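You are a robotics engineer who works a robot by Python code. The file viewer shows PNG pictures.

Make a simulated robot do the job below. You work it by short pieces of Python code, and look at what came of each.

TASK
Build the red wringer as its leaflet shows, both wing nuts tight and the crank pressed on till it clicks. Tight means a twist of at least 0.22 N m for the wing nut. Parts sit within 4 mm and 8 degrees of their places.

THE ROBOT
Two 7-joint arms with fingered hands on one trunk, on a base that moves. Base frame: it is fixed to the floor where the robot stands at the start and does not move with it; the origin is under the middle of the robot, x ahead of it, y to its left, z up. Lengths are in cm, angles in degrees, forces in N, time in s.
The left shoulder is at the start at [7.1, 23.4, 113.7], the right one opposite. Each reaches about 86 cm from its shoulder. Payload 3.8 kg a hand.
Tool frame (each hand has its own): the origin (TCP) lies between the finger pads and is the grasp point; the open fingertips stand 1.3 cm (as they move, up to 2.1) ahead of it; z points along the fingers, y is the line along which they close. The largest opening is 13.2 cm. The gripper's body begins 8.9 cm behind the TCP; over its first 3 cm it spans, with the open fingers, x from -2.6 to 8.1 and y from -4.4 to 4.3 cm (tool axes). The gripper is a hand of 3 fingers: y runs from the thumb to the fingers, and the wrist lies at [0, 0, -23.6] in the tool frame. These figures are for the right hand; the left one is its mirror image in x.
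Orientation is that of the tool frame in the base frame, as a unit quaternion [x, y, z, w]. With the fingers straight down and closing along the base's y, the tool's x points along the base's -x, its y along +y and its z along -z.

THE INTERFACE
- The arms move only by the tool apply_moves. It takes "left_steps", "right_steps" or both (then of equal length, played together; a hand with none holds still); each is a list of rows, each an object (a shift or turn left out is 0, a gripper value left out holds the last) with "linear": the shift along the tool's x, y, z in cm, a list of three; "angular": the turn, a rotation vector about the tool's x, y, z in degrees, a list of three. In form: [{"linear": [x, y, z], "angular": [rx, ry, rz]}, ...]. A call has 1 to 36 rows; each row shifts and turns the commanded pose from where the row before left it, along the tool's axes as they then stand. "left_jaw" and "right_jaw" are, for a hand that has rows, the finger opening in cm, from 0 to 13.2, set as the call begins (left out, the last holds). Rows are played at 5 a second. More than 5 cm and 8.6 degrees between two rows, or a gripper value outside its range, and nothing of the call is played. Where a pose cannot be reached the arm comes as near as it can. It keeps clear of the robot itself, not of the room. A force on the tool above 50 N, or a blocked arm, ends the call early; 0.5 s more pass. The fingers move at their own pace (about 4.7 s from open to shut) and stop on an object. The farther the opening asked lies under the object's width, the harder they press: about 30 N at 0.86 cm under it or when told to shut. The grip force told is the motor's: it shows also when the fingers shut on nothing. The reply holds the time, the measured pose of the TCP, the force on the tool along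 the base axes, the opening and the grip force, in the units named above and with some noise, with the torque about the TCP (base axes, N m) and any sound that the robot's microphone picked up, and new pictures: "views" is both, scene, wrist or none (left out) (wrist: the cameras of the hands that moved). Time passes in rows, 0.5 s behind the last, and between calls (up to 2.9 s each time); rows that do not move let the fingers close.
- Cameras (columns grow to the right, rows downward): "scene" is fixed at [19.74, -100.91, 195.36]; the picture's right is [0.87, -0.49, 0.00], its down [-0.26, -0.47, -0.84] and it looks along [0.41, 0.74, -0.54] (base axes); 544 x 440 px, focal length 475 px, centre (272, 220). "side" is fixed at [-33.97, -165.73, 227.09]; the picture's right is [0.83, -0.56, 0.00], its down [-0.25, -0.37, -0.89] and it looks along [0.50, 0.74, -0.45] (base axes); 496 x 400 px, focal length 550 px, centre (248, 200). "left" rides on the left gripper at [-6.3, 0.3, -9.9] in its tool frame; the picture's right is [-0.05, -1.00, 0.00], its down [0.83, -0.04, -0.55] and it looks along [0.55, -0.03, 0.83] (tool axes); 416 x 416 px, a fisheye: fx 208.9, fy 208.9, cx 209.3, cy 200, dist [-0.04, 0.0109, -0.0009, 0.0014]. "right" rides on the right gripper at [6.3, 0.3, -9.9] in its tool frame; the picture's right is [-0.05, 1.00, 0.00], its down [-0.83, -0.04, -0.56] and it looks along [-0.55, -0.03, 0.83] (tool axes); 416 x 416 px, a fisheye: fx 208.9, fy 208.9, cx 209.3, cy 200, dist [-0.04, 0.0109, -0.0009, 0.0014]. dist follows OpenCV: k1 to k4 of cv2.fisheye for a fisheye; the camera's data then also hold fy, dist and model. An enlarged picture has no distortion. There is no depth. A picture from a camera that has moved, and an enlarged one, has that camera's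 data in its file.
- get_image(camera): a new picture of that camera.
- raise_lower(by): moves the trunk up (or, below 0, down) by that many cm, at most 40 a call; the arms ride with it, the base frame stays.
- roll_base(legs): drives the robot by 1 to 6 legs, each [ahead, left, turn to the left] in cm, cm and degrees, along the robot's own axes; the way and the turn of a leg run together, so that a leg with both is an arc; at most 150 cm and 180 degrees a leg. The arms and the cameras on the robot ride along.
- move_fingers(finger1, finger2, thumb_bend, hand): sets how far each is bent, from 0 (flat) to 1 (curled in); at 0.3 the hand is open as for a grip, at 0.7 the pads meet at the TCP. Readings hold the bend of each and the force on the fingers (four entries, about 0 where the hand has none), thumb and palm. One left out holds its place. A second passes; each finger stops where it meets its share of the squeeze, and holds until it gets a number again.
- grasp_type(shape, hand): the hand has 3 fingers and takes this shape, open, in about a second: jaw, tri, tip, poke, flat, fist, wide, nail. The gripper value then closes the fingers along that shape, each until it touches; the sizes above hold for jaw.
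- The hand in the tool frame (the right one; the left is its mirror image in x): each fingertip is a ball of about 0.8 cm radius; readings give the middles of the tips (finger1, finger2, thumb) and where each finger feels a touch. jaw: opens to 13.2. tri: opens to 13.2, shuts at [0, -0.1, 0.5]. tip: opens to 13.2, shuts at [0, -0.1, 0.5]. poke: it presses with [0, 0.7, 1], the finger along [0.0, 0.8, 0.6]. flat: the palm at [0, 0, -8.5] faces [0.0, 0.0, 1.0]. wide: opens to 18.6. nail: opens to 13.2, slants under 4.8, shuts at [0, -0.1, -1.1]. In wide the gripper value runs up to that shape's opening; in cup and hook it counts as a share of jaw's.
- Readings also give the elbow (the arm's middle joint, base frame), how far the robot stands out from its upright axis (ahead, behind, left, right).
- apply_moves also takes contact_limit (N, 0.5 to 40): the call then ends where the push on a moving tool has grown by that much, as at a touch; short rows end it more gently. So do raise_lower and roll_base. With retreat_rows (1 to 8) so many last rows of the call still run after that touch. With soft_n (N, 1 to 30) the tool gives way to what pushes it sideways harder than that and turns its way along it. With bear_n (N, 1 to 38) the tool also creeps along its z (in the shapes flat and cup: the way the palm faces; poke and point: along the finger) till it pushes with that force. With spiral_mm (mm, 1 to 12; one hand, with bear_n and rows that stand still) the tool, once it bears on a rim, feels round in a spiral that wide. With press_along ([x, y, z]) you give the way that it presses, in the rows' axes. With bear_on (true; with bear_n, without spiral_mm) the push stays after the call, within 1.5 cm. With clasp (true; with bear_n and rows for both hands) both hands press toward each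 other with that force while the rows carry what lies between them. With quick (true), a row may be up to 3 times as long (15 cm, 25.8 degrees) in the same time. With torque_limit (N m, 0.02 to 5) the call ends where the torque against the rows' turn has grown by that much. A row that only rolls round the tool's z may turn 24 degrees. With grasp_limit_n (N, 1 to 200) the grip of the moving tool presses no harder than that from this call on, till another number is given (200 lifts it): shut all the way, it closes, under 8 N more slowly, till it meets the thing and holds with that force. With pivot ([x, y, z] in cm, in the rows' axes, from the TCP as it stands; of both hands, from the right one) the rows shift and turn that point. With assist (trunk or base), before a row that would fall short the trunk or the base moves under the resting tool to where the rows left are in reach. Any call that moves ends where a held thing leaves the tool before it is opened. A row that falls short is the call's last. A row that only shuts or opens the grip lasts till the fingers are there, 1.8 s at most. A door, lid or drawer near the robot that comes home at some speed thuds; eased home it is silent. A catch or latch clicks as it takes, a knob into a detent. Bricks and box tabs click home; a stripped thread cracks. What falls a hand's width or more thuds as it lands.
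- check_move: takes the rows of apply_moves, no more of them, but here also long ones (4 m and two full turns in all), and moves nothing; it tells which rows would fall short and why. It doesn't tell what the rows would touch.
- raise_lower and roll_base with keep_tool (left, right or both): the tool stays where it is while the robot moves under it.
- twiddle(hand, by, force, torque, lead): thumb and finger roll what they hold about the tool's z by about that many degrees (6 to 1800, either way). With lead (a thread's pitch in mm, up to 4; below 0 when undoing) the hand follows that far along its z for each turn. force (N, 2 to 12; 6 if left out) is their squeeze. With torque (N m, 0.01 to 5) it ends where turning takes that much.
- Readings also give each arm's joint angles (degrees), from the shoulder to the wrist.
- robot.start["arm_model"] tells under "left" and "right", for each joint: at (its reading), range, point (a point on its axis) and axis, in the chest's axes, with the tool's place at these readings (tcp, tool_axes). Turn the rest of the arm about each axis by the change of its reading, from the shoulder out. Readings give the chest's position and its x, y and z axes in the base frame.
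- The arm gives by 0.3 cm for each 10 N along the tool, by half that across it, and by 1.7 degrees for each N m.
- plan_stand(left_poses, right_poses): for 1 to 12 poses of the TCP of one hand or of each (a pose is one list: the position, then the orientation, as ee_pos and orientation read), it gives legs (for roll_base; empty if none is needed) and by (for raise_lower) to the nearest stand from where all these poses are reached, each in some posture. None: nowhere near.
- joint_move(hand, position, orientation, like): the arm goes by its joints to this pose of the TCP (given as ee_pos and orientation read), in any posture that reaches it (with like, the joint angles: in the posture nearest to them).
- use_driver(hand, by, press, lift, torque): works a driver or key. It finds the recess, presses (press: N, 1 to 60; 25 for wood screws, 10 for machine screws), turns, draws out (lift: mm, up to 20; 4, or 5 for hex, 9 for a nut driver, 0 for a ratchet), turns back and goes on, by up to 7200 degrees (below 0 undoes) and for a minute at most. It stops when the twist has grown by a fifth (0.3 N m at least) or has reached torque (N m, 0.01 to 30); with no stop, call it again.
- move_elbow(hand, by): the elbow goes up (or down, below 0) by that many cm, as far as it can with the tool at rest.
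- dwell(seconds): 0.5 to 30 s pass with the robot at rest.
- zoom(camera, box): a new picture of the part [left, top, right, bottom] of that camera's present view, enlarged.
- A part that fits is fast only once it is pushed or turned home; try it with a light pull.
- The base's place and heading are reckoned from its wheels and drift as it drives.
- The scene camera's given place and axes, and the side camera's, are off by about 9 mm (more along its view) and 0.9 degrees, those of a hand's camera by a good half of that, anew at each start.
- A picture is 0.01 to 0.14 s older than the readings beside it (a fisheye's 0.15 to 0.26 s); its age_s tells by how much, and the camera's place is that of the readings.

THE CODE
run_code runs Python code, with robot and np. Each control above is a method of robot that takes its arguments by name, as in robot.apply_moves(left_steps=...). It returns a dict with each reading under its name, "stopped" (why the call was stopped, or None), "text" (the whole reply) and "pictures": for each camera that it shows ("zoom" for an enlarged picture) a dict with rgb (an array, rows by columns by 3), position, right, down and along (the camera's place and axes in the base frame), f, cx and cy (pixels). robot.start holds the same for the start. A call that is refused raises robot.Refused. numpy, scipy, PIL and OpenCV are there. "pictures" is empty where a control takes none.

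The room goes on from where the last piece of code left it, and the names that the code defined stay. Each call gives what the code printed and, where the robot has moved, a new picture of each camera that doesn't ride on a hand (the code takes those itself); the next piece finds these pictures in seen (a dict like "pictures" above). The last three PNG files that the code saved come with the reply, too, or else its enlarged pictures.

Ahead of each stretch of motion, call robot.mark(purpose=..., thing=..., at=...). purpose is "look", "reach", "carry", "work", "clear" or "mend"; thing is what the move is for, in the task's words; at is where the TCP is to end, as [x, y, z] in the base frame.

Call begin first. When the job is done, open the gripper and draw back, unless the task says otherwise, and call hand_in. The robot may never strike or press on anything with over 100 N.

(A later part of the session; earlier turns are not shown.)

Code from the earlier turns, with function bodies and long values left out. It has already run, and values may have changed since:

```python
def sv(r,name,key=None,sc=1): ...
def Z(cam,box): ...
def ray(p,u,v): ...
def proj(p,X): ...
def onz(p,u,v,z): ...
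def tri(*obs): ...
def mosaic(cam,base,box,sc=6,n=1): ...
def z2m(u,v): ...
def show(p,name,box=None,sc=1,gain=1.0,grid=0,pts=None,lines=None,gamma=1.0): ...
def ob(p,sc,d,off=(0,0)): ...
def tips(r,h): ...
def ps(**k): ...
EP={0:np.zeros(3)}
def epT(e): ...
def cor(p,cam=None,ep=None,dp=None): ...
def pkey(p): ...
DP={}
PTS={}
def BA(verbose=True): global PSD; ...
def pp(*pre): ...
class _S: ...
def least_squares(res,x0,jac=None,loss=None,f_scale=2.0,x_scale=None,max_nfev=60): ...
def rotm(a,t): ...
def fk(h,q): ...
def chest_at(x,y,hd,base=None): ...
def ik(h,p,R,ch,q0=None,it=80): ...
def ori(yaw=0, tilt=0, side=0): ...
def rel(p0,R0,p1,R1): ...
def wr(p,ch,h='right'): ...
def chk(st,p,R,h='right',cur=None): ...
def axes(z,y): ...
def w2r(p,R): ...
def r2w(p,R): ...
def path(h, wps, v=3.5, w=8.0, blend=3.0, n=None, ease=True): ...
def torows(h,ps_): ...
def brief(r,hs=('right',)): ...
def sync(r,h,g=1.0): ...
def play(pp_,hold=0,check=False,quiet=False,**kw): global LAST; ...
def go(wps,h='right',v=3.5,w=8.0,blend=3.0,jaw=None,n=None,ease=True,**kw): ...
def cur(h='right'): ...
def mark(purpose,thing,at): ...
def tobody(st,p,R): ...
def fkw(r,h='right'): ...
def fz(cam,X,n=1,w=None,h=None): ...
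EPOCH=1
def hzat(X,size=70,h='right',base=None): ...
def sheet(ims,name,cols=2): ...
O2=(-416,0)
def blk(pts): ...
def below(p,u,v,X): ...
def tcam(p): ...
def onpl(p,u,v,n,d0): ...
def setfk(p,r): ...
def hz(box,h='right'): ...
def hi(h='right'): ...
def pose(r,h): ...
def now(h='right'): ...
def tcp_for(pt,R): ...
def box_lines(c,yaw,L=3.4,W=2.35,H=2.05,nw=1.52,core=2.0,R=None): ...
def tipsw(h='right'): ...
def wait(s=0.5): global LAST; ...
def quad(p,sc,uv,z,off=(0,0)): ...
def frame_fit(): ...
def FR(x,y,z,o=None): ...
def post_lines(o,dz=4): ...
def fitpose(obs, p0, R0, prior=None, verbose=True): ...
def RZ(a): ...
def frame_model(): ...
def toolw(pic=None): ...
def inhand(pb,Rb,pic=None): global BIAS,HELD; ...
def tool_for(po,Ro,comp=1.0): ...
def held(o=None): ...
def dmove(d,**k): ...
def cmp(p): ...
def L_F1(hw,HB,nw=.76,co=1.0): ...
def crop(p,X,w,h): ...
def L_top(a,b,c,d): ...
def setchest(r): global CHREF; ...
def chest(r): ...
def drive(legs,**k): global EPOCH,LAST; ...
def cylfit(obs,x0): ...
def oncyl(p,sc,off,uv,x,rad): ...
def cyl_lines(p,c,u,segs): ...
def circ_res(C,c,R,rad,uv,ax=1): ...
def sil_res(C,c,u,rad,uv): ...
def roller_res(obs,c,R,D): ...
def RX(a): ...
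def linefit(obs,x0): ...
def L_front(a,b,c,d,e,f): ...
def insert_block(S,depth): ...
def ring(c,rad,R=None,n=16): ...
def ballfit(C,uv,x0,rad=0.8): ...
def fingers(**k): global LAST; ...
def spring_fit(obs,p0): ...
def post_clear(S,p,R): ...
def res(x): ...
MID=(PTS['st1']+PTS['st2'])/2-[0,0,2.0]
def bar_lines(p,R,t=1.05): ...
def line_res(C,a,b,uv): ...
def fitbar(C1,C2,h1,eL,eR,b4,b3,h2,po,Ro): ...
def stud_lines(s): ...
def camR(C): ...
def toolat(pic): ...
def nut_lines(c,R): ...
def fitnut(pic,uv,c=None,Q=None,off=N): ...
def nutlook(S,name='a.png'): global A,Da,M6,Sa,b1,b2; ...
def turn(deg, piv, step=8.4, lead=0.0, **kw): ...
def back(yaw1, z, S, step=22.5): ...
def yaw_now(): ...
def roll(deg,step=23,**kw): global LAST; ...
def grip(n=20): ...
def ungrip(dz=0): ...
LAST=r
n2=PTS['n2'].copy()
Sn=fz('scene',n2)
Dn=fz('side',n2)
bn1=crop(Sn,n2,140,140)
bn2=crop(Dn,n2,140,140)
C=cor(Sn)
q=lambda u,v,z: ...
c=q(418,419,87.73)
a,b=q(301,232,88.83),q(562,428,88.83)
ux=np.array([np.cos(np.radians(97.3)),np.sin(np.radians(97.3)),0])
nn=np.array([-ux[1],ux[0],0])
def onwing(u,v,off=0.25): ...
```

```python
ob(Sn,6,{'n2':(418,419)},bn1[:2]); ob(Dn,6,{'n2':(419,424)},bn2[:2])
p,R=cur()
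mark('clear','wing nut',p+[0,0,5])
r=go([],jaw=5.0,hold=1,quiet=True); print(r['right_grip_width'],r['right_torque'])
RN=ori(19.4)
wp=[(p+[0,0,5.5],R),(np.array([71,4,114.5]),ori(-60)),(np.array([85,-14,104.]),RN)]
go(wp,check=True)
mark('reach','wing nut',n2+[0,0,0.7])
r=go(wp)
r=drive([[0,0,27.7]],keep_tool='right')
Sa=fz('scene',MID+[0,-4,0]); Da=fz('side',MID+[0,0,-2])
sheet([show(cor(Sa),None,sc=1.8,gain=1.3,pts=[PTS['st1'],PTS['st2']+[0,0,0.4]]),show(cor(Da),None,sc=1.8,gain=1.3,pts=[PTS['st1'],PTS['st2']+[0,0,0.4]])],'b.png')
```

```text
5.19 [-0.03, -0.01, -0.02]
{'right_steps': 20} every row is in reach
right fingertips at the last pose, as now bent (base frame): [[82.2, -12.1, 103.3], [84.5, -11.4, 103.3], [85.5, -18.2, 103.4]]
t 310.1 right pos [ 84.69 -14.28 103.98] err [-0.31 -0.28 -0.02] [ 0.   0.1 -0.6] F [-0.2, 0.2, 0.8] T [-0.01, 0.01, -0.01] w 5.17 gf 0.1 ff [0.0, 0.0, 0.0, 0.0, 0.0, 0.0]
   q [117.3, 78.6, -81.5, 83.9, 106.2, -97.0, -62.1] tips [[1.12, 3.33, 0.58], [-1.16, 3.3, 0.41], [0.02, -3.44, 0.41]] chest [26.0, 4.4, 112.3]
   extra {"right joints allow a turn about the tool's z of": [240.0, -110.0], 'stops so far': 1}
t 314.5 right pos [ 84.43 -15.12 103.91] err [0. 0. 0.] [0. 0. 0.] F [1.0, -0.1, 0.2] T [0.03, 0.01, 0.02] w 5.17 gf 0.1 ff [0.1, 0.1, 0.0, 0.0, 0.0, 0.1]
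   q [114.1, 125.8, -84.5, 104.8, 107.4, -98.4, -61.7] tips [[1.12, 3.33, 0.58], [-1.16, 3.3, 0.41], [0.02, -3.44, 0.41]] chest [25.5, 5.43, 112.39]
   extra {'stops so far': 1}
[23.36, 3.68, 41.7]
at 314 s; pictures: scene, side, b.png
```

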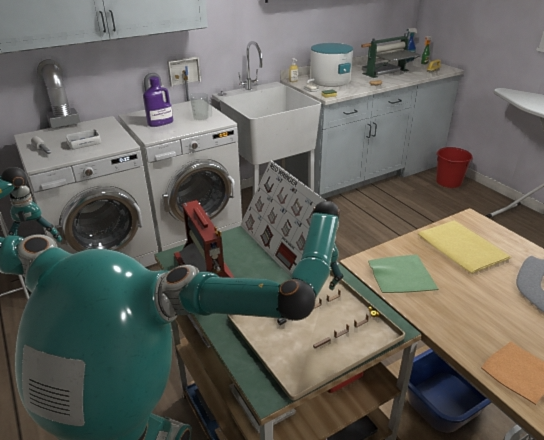

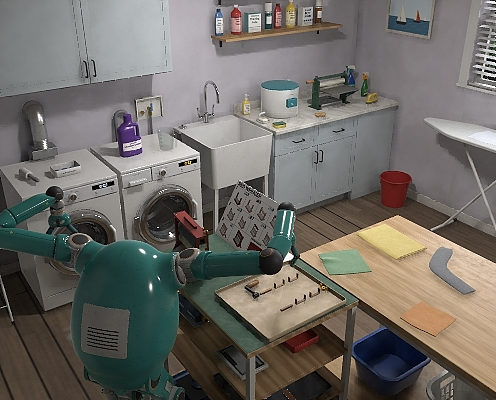

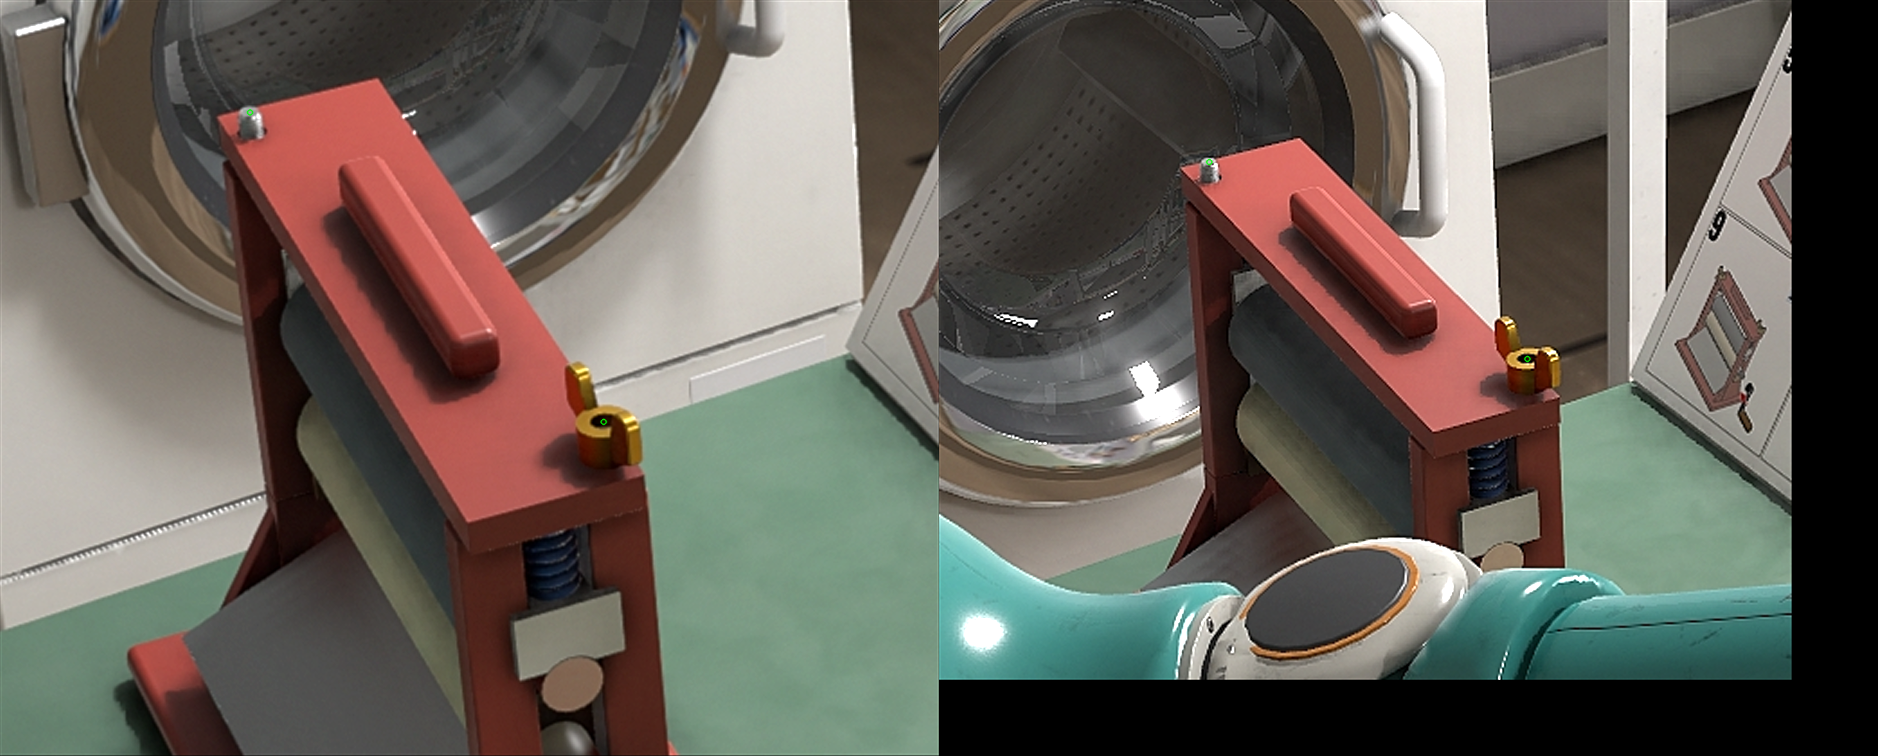

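```python
A=hi(); CK1=hzat(PTS['hub']+[3,4,0],150,base=A); CK1b=hzat(PTS['hub']+[1,0,0],70,base=A); N1=hzat(n2,70,base=A)
CKs=fz('scene',PTS['hub']+[3,4,0]); CKd=fz('side',PTS['hub']+[3,4,0])
sheet([show(cor(A),None,sc=2,pts=[PTS[k] for k in('hub','n2','tc2')]),show(cor(CK1),None,sc=2),show(cor(CK1b),None,sc=2,gain=1.5,pts=[PTS['hub']]),show(cor(N1),None,sc=2,pts=[n2])],'a.png')
G=np.array([n2[0],n2[1],87.98+0.45])-RN.apply([-0.6,-0.05,0])
r=go([(G+[-3,1,7],RN),(G+[0,0,4.2],RN)],hold=2)
A=hi(); N2=hzat(n2,90,base=A)
sheet([show(cor(A),None,sc=2,pts=list(tipsw())+[PTS['hub']]),show(cor(N2),None,sc=2,lines=nut_lines(n2,ori(97.3)))],'b.png')
```

```text
t 316.5 right pos [100.93 -20.57  92.63] err [ 0.02 -0.04  0.  ] [-0.   0.  -0.3] F [-0.5, 1.2, 0.2] T [-0.02, 0.0, 0.02] w 5.17 gf 0.1 ff [0.0, 0.0, 0.1, 0.0, 0.0, 0.0]
   q [98.4, 101.8, -98.3, 56.3, 115.3, -80.1, -94.7] tips [[1.12, 3.33, 0.58], [-1.16, 3.3, 0.41], [0.02, -3.44, 0.41]] chest [25.5, 5.43, 112.39]
   extra {'left_mean force': [-0.19, -0.21, -0.1], 'right_mean force': [-0.13, -0.36, -0.52], "right joints allow a turn about the tool's z of": [270.0, -70.0], 'stops so far': 1}
at 317 s; pictures: scene, side, a.png, b.png
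```

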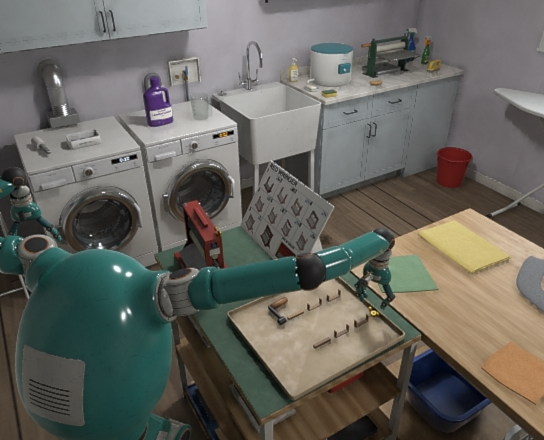

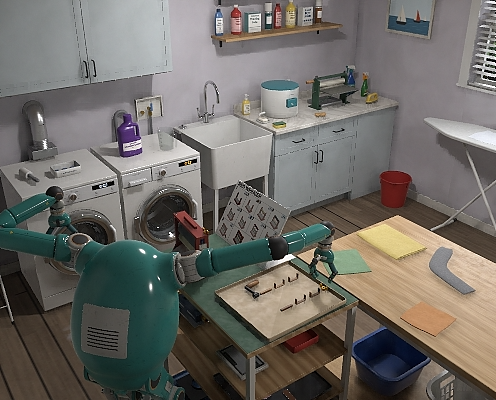

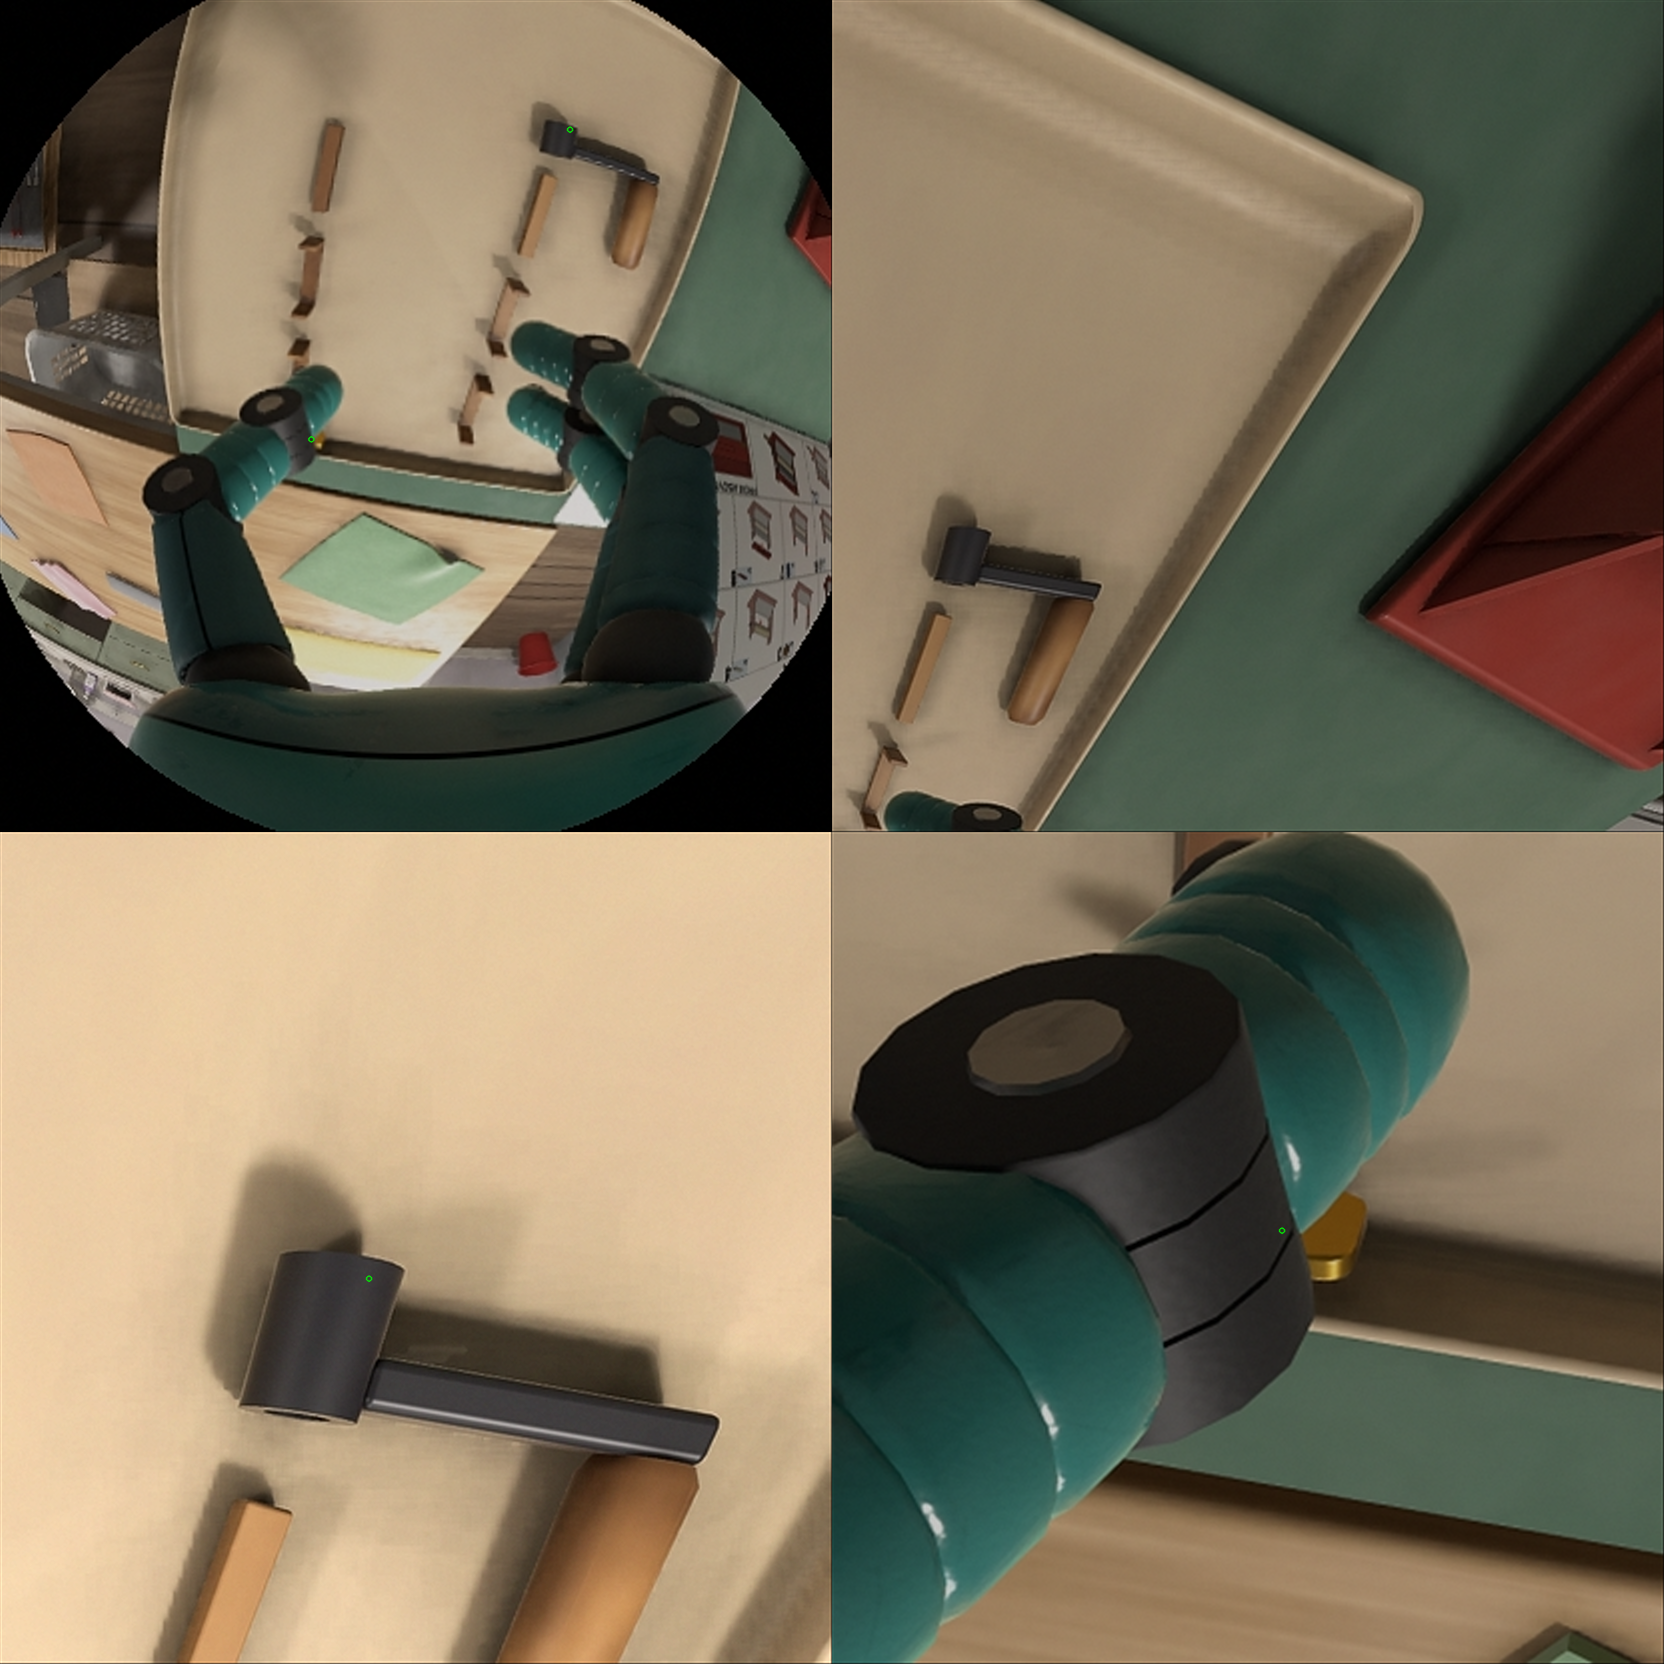

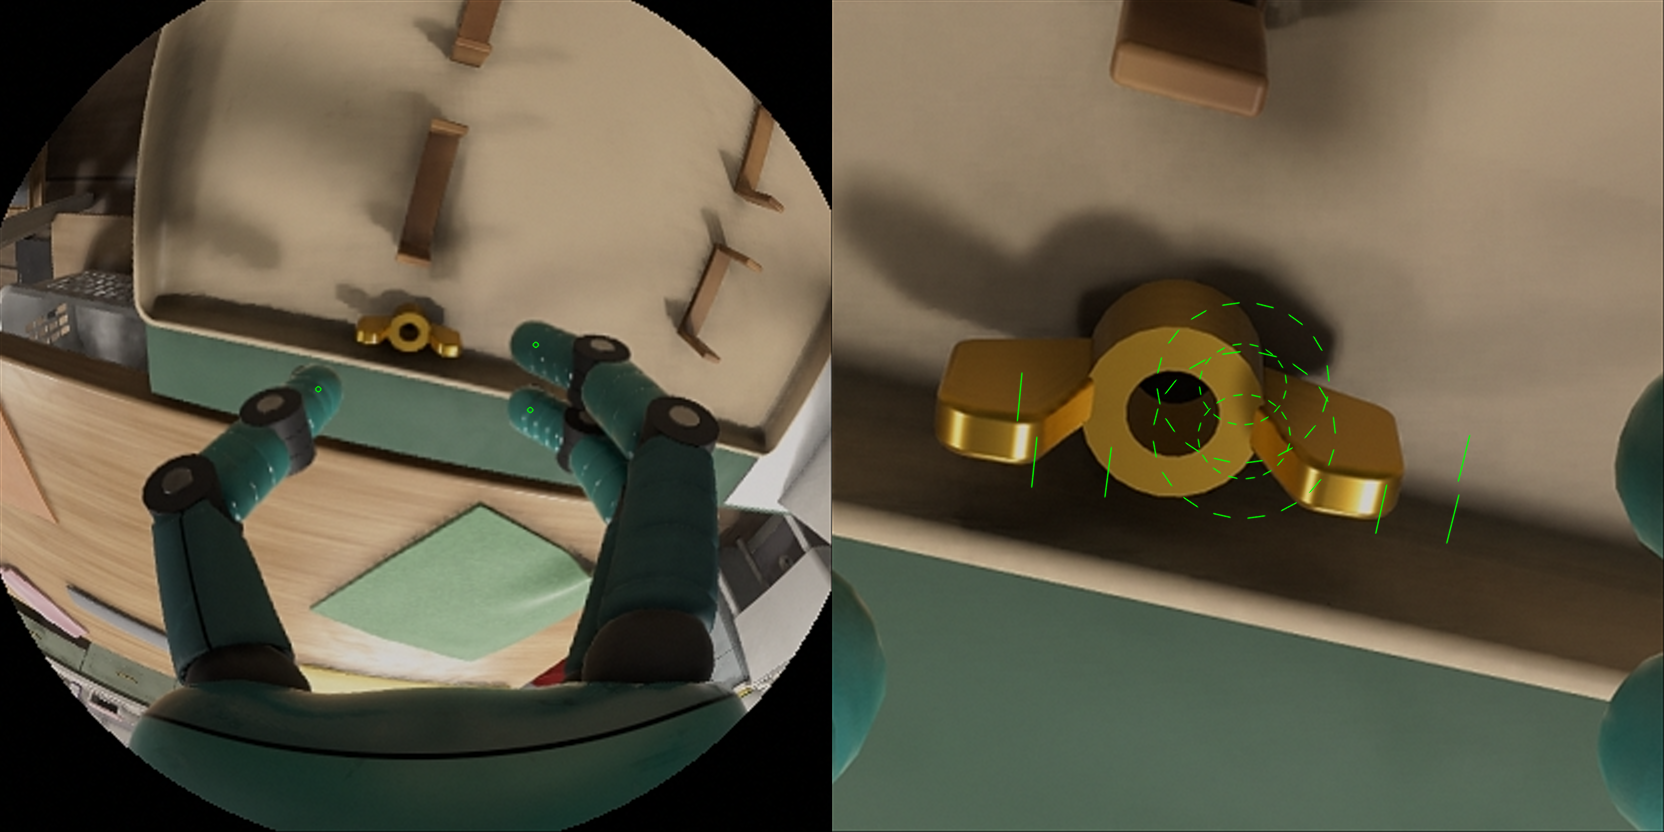

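```python
ob(N2,2,{'n2':(1173,412)},O2); ob(CK1b,2,{'hub':(342,429.5)})
BA(False); print(EP[EPOCH].round(2),EP[3].round(2),DP[pkey(N2)].round(2),PTS['n2'].round(2),PTS['hub'].round(2))
C=cor(N2); q=lambda u,v,z:onz(C,u/2-416,v/2,z)
zt=PTS['n2'][2]; c=q(1173,412,zt); a,b=q(985,441,zt+1.1),q(1345,496,zt+1.1); yn=np.degrees(np.arctan2(*(b-a)[1::-1]))
print(c.round(2),((a+b)/2-c).round(2),yn,'hub d',np.linalg.norm(q(1082,412,zt)-q(1264,412,zt)))
print('rim',(q(832,508,88.2)-c).round(2),(q(1600,668,88.2)-c).round(2))
RN=ori(yn-90+12.1)
G=np.array([c[0],c[1],zt+0.27+0.43])-RN.apply([-0.6,-0.05,0])-(toolw(N2)[0]-now()[0])
print(G.round(2),now()[0].round(2))
r=go([(cmp(G+[0,0,2.6]),RN),(cmp(G+[0,0,1.7]),RN)],v=1.0,blend=0.4,hold=2,jaw=5.4,contact_limit=3)
A=hi(); N3=hzat(c+[0,0,1],120,base=A)
T_=[t-[0,0,1.7] for t in tipsw()]
sheet([show(cor(A),None,sc=2,pts=list(tipsw())),show(cor(N3),None,sc=2,lines=nut_lines(c,ori(yn))+sum([ring(t,0.8) for t in T_],[]),pts=T_)],'b.png')
```

```text
[0.12 1.21 0.57] [0.18 0.64 0.32] [-0.02  0.01 -0.01  0.    0.01  0.  ] [101.5  -20.37  87.75] [73.05 -8.65 87.67]
[101.5  -20.37  87.75] [ 0.05 -0.02  1.1 ] 96.52023418577073 hub d 1.6840847882318895
rim [ 1.61 -2.83  0.45] [1.26 4.7  0.45]
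[100.93 -20.53  88.45] [101.02 -19.87  92.63]
t 318.1 right pos [100.88 -20.46  90.24] err [-0.04  0.03  0.09] [ 0.   0.  -0.2] F [0.1, -0.3, 0.0] T [-0.01, 0.02, -0.02] w 5.32 gf 0.0 ff [0.0, 0.0, 0.0, 0.0, 0.1, 0.0]
   q [94.8, 101.5, -99.1, 56.8, 117.7, -76.3, -94.7] tips [[1.21, 3.39, 0.55], [-1.23, 3.56, 0.51], [-0.03, -3.58, 0.46]] chest [25.5, 5.43, 112.39]
   extra {'left_mean force': [0.3, 0.04, 0.07], 'right_mean force': [-0.18, 0.07, -0.46], "right joints allow a turn about the tool's z of": [270.0, -70.0], 'stops so far': 1}
at 318 s; pictures: scene, side, b.png
```

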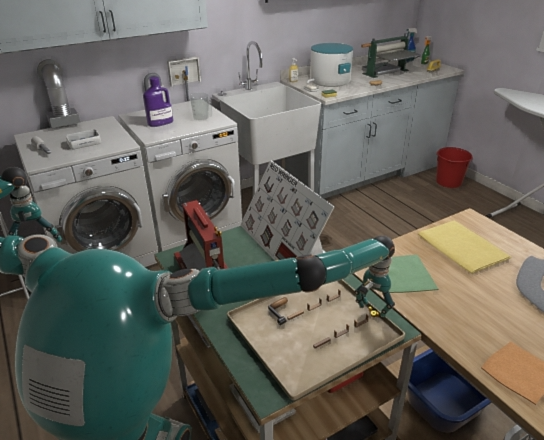

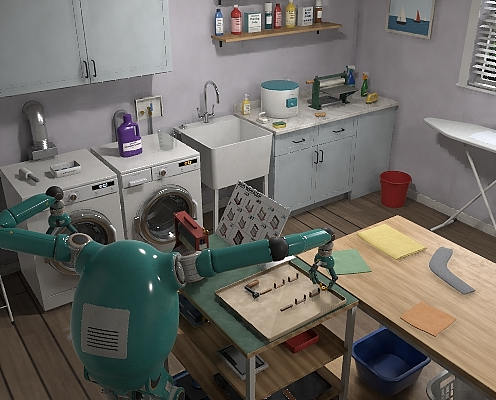

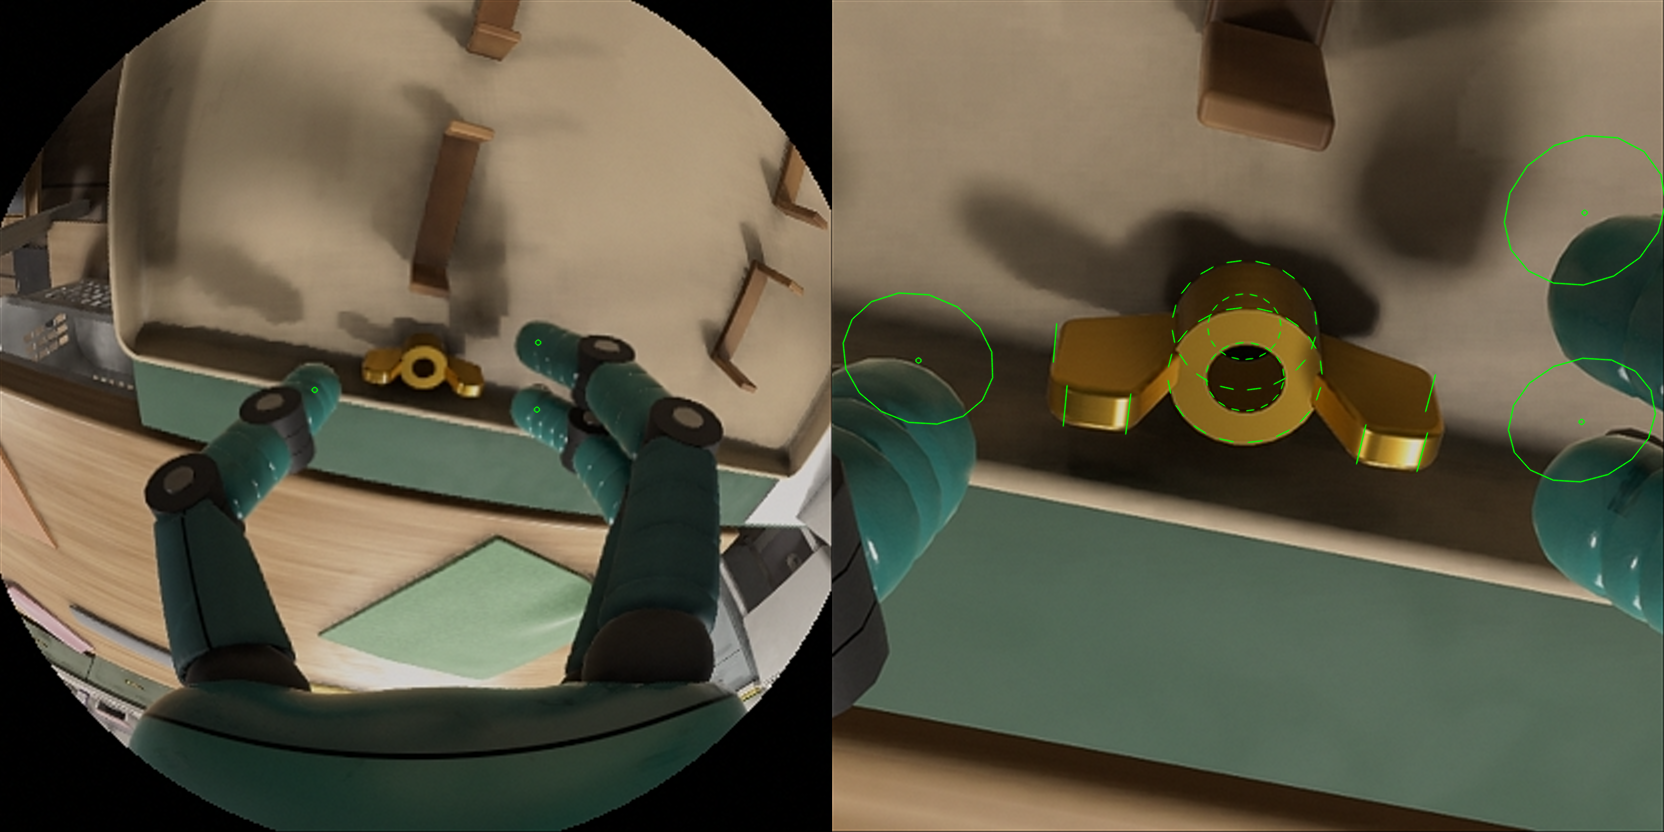

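```python
r=go([(cmp(G),RN)],v=0.7,contact_limit=3)
print((now()[0]-G).round(2))
if not r['stopped'] and np.linalg.norm(now()[0]-G)<0.16:
    r=go([],jaw=3.3,hold=3,grasp_limit_n=10)
A=hi(); N4=hzat(c+[0,0,0.5],120,base=A)
sheet([show(cor(A),None,sc=2,pts=list(tipsw())),show(cor(N4),None,sc=2,gain=1.3,lines=nut_lines(c,ori(yn)),pts=tipsw())],'b.png')
```

```text
t 319.4 right pos [100.91 -20.65  88.43] err [-0.07 -0.09  0.06] [-0.1  0.1 -0.2] F [-0.7, 0.3, 0.2] T [0.0, -0.01, 0.01] w 5.28 gf 0.1 ff [0.0, 0.1, 0.0, 0.0, 0.5, 0.1]
   q [92.2, 100.5, -99.6, 56.4, 119.4, -73.8, -95.4] tips [[1.21, 3.39, 0.55], [-1.23, 3.56, 0.51], [-0.03, -3.58, 0.46]] chest [25.49, 5.43, 112.39]
   extra {'right_touch': [None, None, [-0.86, -3.96, 0.28]], "right joints allow a turn about the tool's z of": [270.0, -70.0], 'stops so far': 1}
[-0.03 -0.12 -0.02]
t 321.1 right pos [100.97 -20.53  88.51] err [-0.    0.03  0.15] [ 0.1  0.  -0.1] F [1.1, -0.5, 0.0] T [0.01, 0.0, -0.01] w 3.37 gf 3.0 ff [0.1, 4.6, 0.0, 0.1, 4.8, 0.1]
   q [92.3, 100.5, -99.5, 56.4, 119.4, -73.8, -95.4] tips [[1.17, 1.76, 0.39], [-1.25, 2.93, 0.62], [-0.01, -2.53, 0.4]] chest [25.5, 5.43, 112.39]
   extra {'left_mean force': [0.0, 0.18, -0.05], 'right_mean force': [-0.01, 0.08, 0.26], 'right_touch': [None, [-0.99, 2.35, 0.49], [-0.18, -1.8, 0.38]], "right joints allow a turn about the tool's z of": [270.0, -70.0], 'stops so far': 1}
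at 321 s; pictures: scene, side, b.png
```

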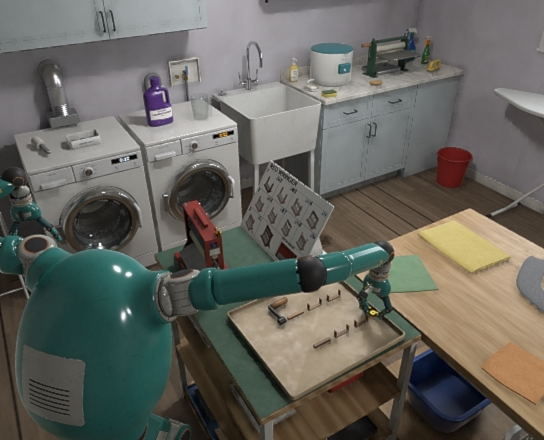

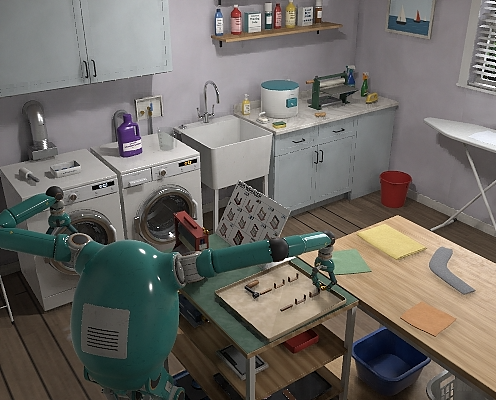

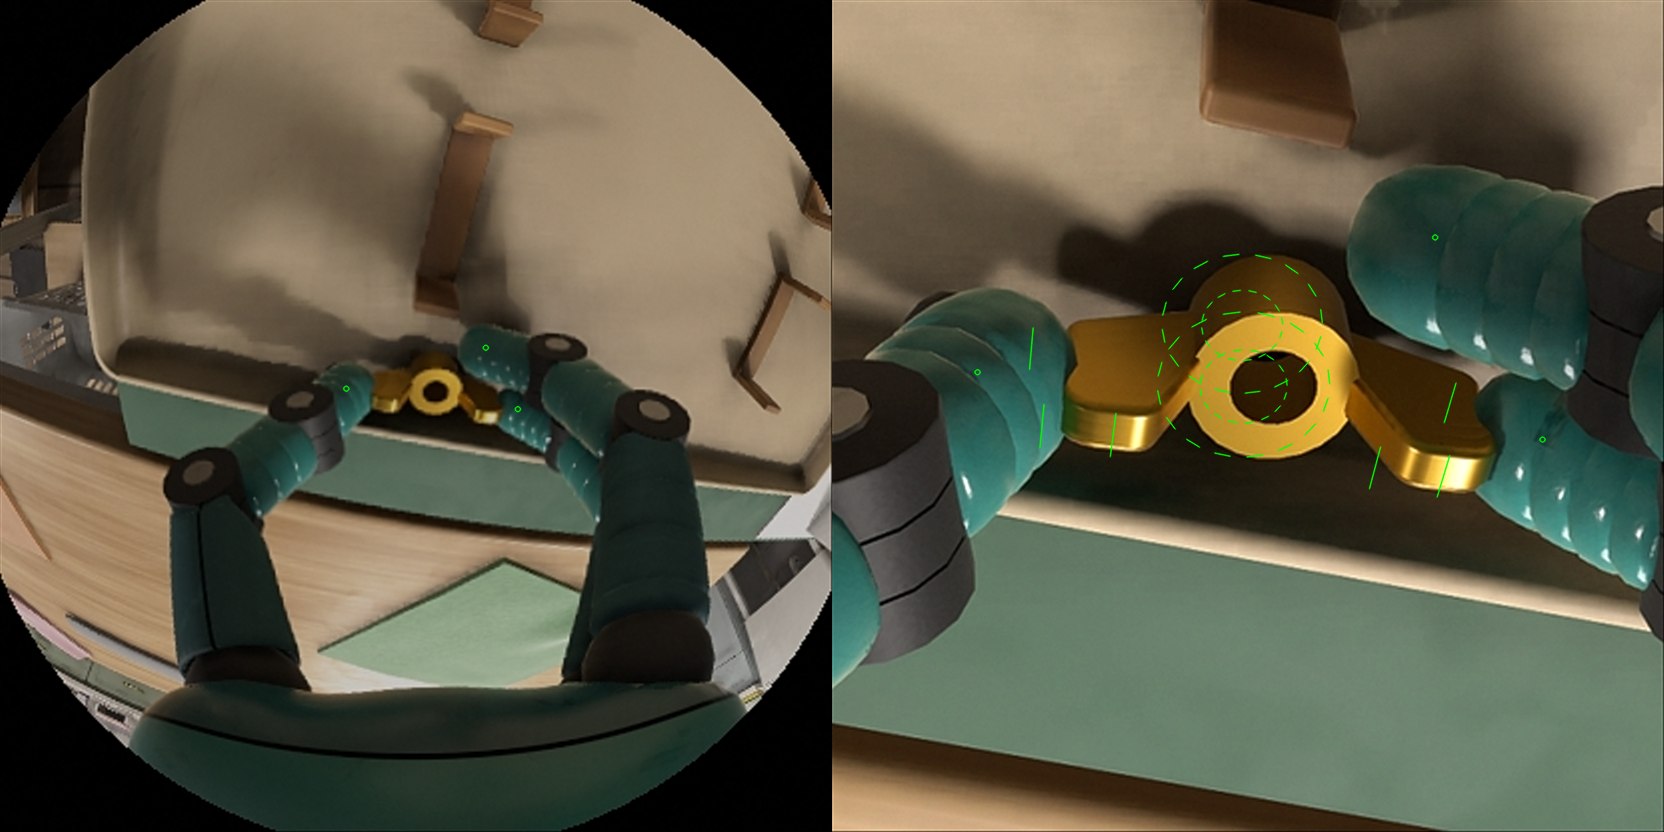

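```python
S1=PTS['st1'].copy()
mark('carry','wing nut',S1+[0,0,1.6])
r=go([],jaw=2.4,hold=1,grasp_limit_n=9)
p,R=cur()
r=go([(p+[-0.15,0,2],R),(p+[-1,0.3,5],R)],v=1.3,blend=1,hold=1)
A=hi(); N5=hzat(now()[0]+now()[1].apply([-0.6,0.2,0.3]),100,base=A)
sheet([show(cor(A),None,sc=2,pts=list(tipsw())),show(cor(N5),None,sc=2,gain=1.3,pts=tipsw())],'b.png')
for yw in (120,150,170,-90,-120):
    print(yw,chk((23.36,3.68,41.7),*w2r(S1+[0,0,5.5],ori(yw)),cur=LAST)[:150])
```

```text
t 321.7 right pos [100.96 -20.54  88.52] err [-0.01  0.02  0.15] [ 0.1  0.  -0.2] F [0.2, 0.4, 0.6] T [-0.01, 0.0, 0.01] w 3.34 gf 8.7 ff [0.0, 6.5, 0.0, 0.0, 6.8, 0.1]
   q [92.3, 100.5, -99.5, 56.4, 119.4, -73.8, -95.4] tips [[1.17, 1.76, 0.39], [-1.16, 2.76, 0.6], [-0.01, -2.53, 0.4]] chest [25.49, 5.43, 112.39]
   extra {'left_mean force': [-0.48, -0.07, -0.33], 'right_mean force': [0.03, 0.21, 0.71], 'right_touch': [None, [-0.95, 2.27, 0.51], [-0.18, -1.79, 0.44]], "right joints allow a turn about the tool's z of": [270.0, -70.0], 'stops so far': 1}
t 323.2 right pos [ 99.98 -20.18  93.41] err [0.01 0.08 0.04] [-0.1 -0.1 -0.2] F [-0.4, 1.2, 0.0] T [-0.03, 0.03, 0.0] w 3.33 gf 8.7 ff [0.0, 7.0, 0.1, 0.0, 7.0, 0.0]
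   q [97.4, 104.7, -95.3, 60.6, 113.5, -80.8, -91.8] tips [[1.24, 1.72, 0.28], [-1.16, 2.76, 0.6], [-0.01, -2.53, 0.4]] chest [25.5, 5.43, 112.39]
   extra {'right_touch': [None, [-1.02, 2.37, 0.53], [-0.24, -1.85, 0.44]], "right joints allow a turn about the tool's z of": [260.0, -80.0], 'stops so far': 1}
120 every row is in reach
150 every row is in reach
170 every row is in reach
-90 every row is in reach
-120 every row is in reach
at 323 s; pictures: scene, side, b.png
```

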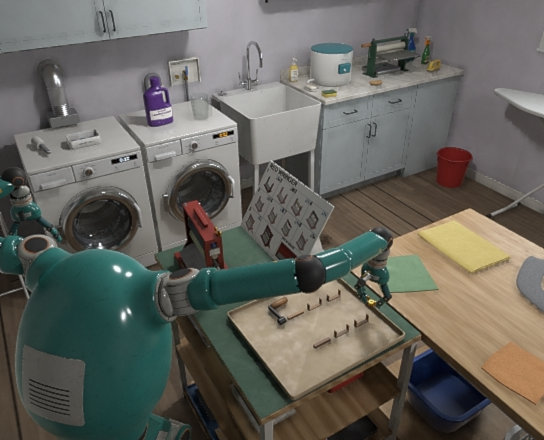

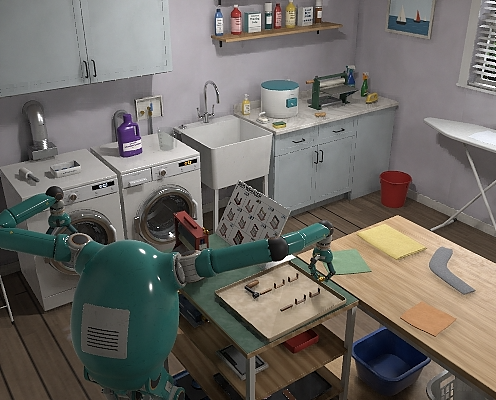

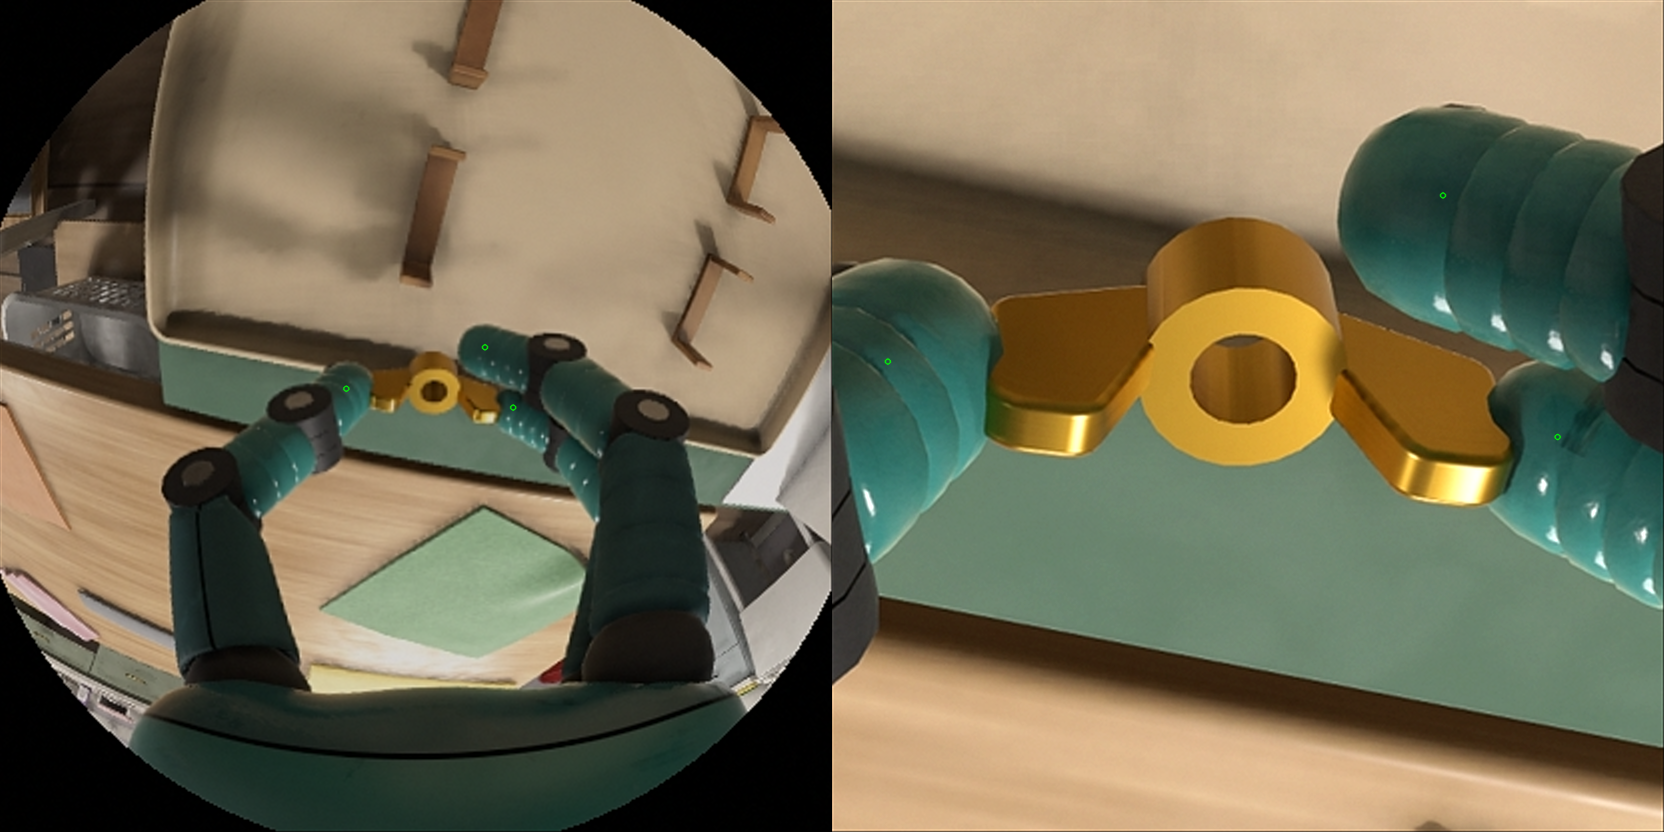

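```python
RS=ori(160); hov=S1+[0,0,4.6]-RS.apply([-0.6,0.2,0])
wp=[(np.array([89,-13,105.]),ori(45)),(np.array([75,10,115.5]),ori(95)),(np.array([67,32,115.0]),ori(142)),(hov,RS)]
go(wp,check=True)
r=go(wp,hold=2,v=3.2)
A=hi(); N6=hzat(now()[0]+now()[1].apply([-0.6,0.2,1.5]),100,base=A); N6b=hzat(PTS['st2'],70,base=A);N6c=hzat(PTS['tc1'],70,base=A)
Sa=fz('scene',S1); Da=fz('side',S1)
sheet([show(cor(A),None,sc=2,pts=[PTS[k] for k in ('st1','st2','tc1','tc2','pl1','pl4','hub')]),show(cor(N6),None,sc=2,gain=1.3,pts=[S1])],'a.png')
sheet([show(cor(Sa),None,sc=1.8,gain=1.3,pts=[S1]+list(tipsw())),show(cor(Da),None,sc=1.8,gain=1.3,pts=[S1]+list(tipsw()))],'b.png')
```

```text
{'right_steps': 25} every row is in reach
right fingertips at the last pose, as now bent (base frame): [[64.5, 37.8, 113.2], [61.8, 37.6, 112.9], [64.8, 42.2, 113.1]]
t 329.1 right pos [ 63.76  41.03 113.37] err [-0. -0.  0.] [ 0.1 -0.3  0.1] F [-1.2, 0.4, 0.1] T [0.01, -0.03, 0.05] w 3.15 gf 9.1 ff [0.0, 6.4, 0.0, 0.0, 6.4, 0.0]
   q [133.6, 31.8, -75.8, 56.2, 109.3, -105.8, -151.4] tips [[1.24, 1.72, 0.28], [-1.16, 2.76, 0.6], [-0.01, -2.53, 0.4]] chest [25.39, 5.46, 112.37]
   extra {'left_mean force': [-0.01, 0.42, -0.24], 'right_mean force': [-0.09, -0.04, -0.54], 'right_touch': [None, [-1.1, 2.28, 0.5], [-0.18, -1.91, 0.44]], "right joints allow a turn about the tool's z of": [340.0, -20.0], 'stops so far': 1}
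at 329 s; pictures: scene, side, a.png, b.png
```

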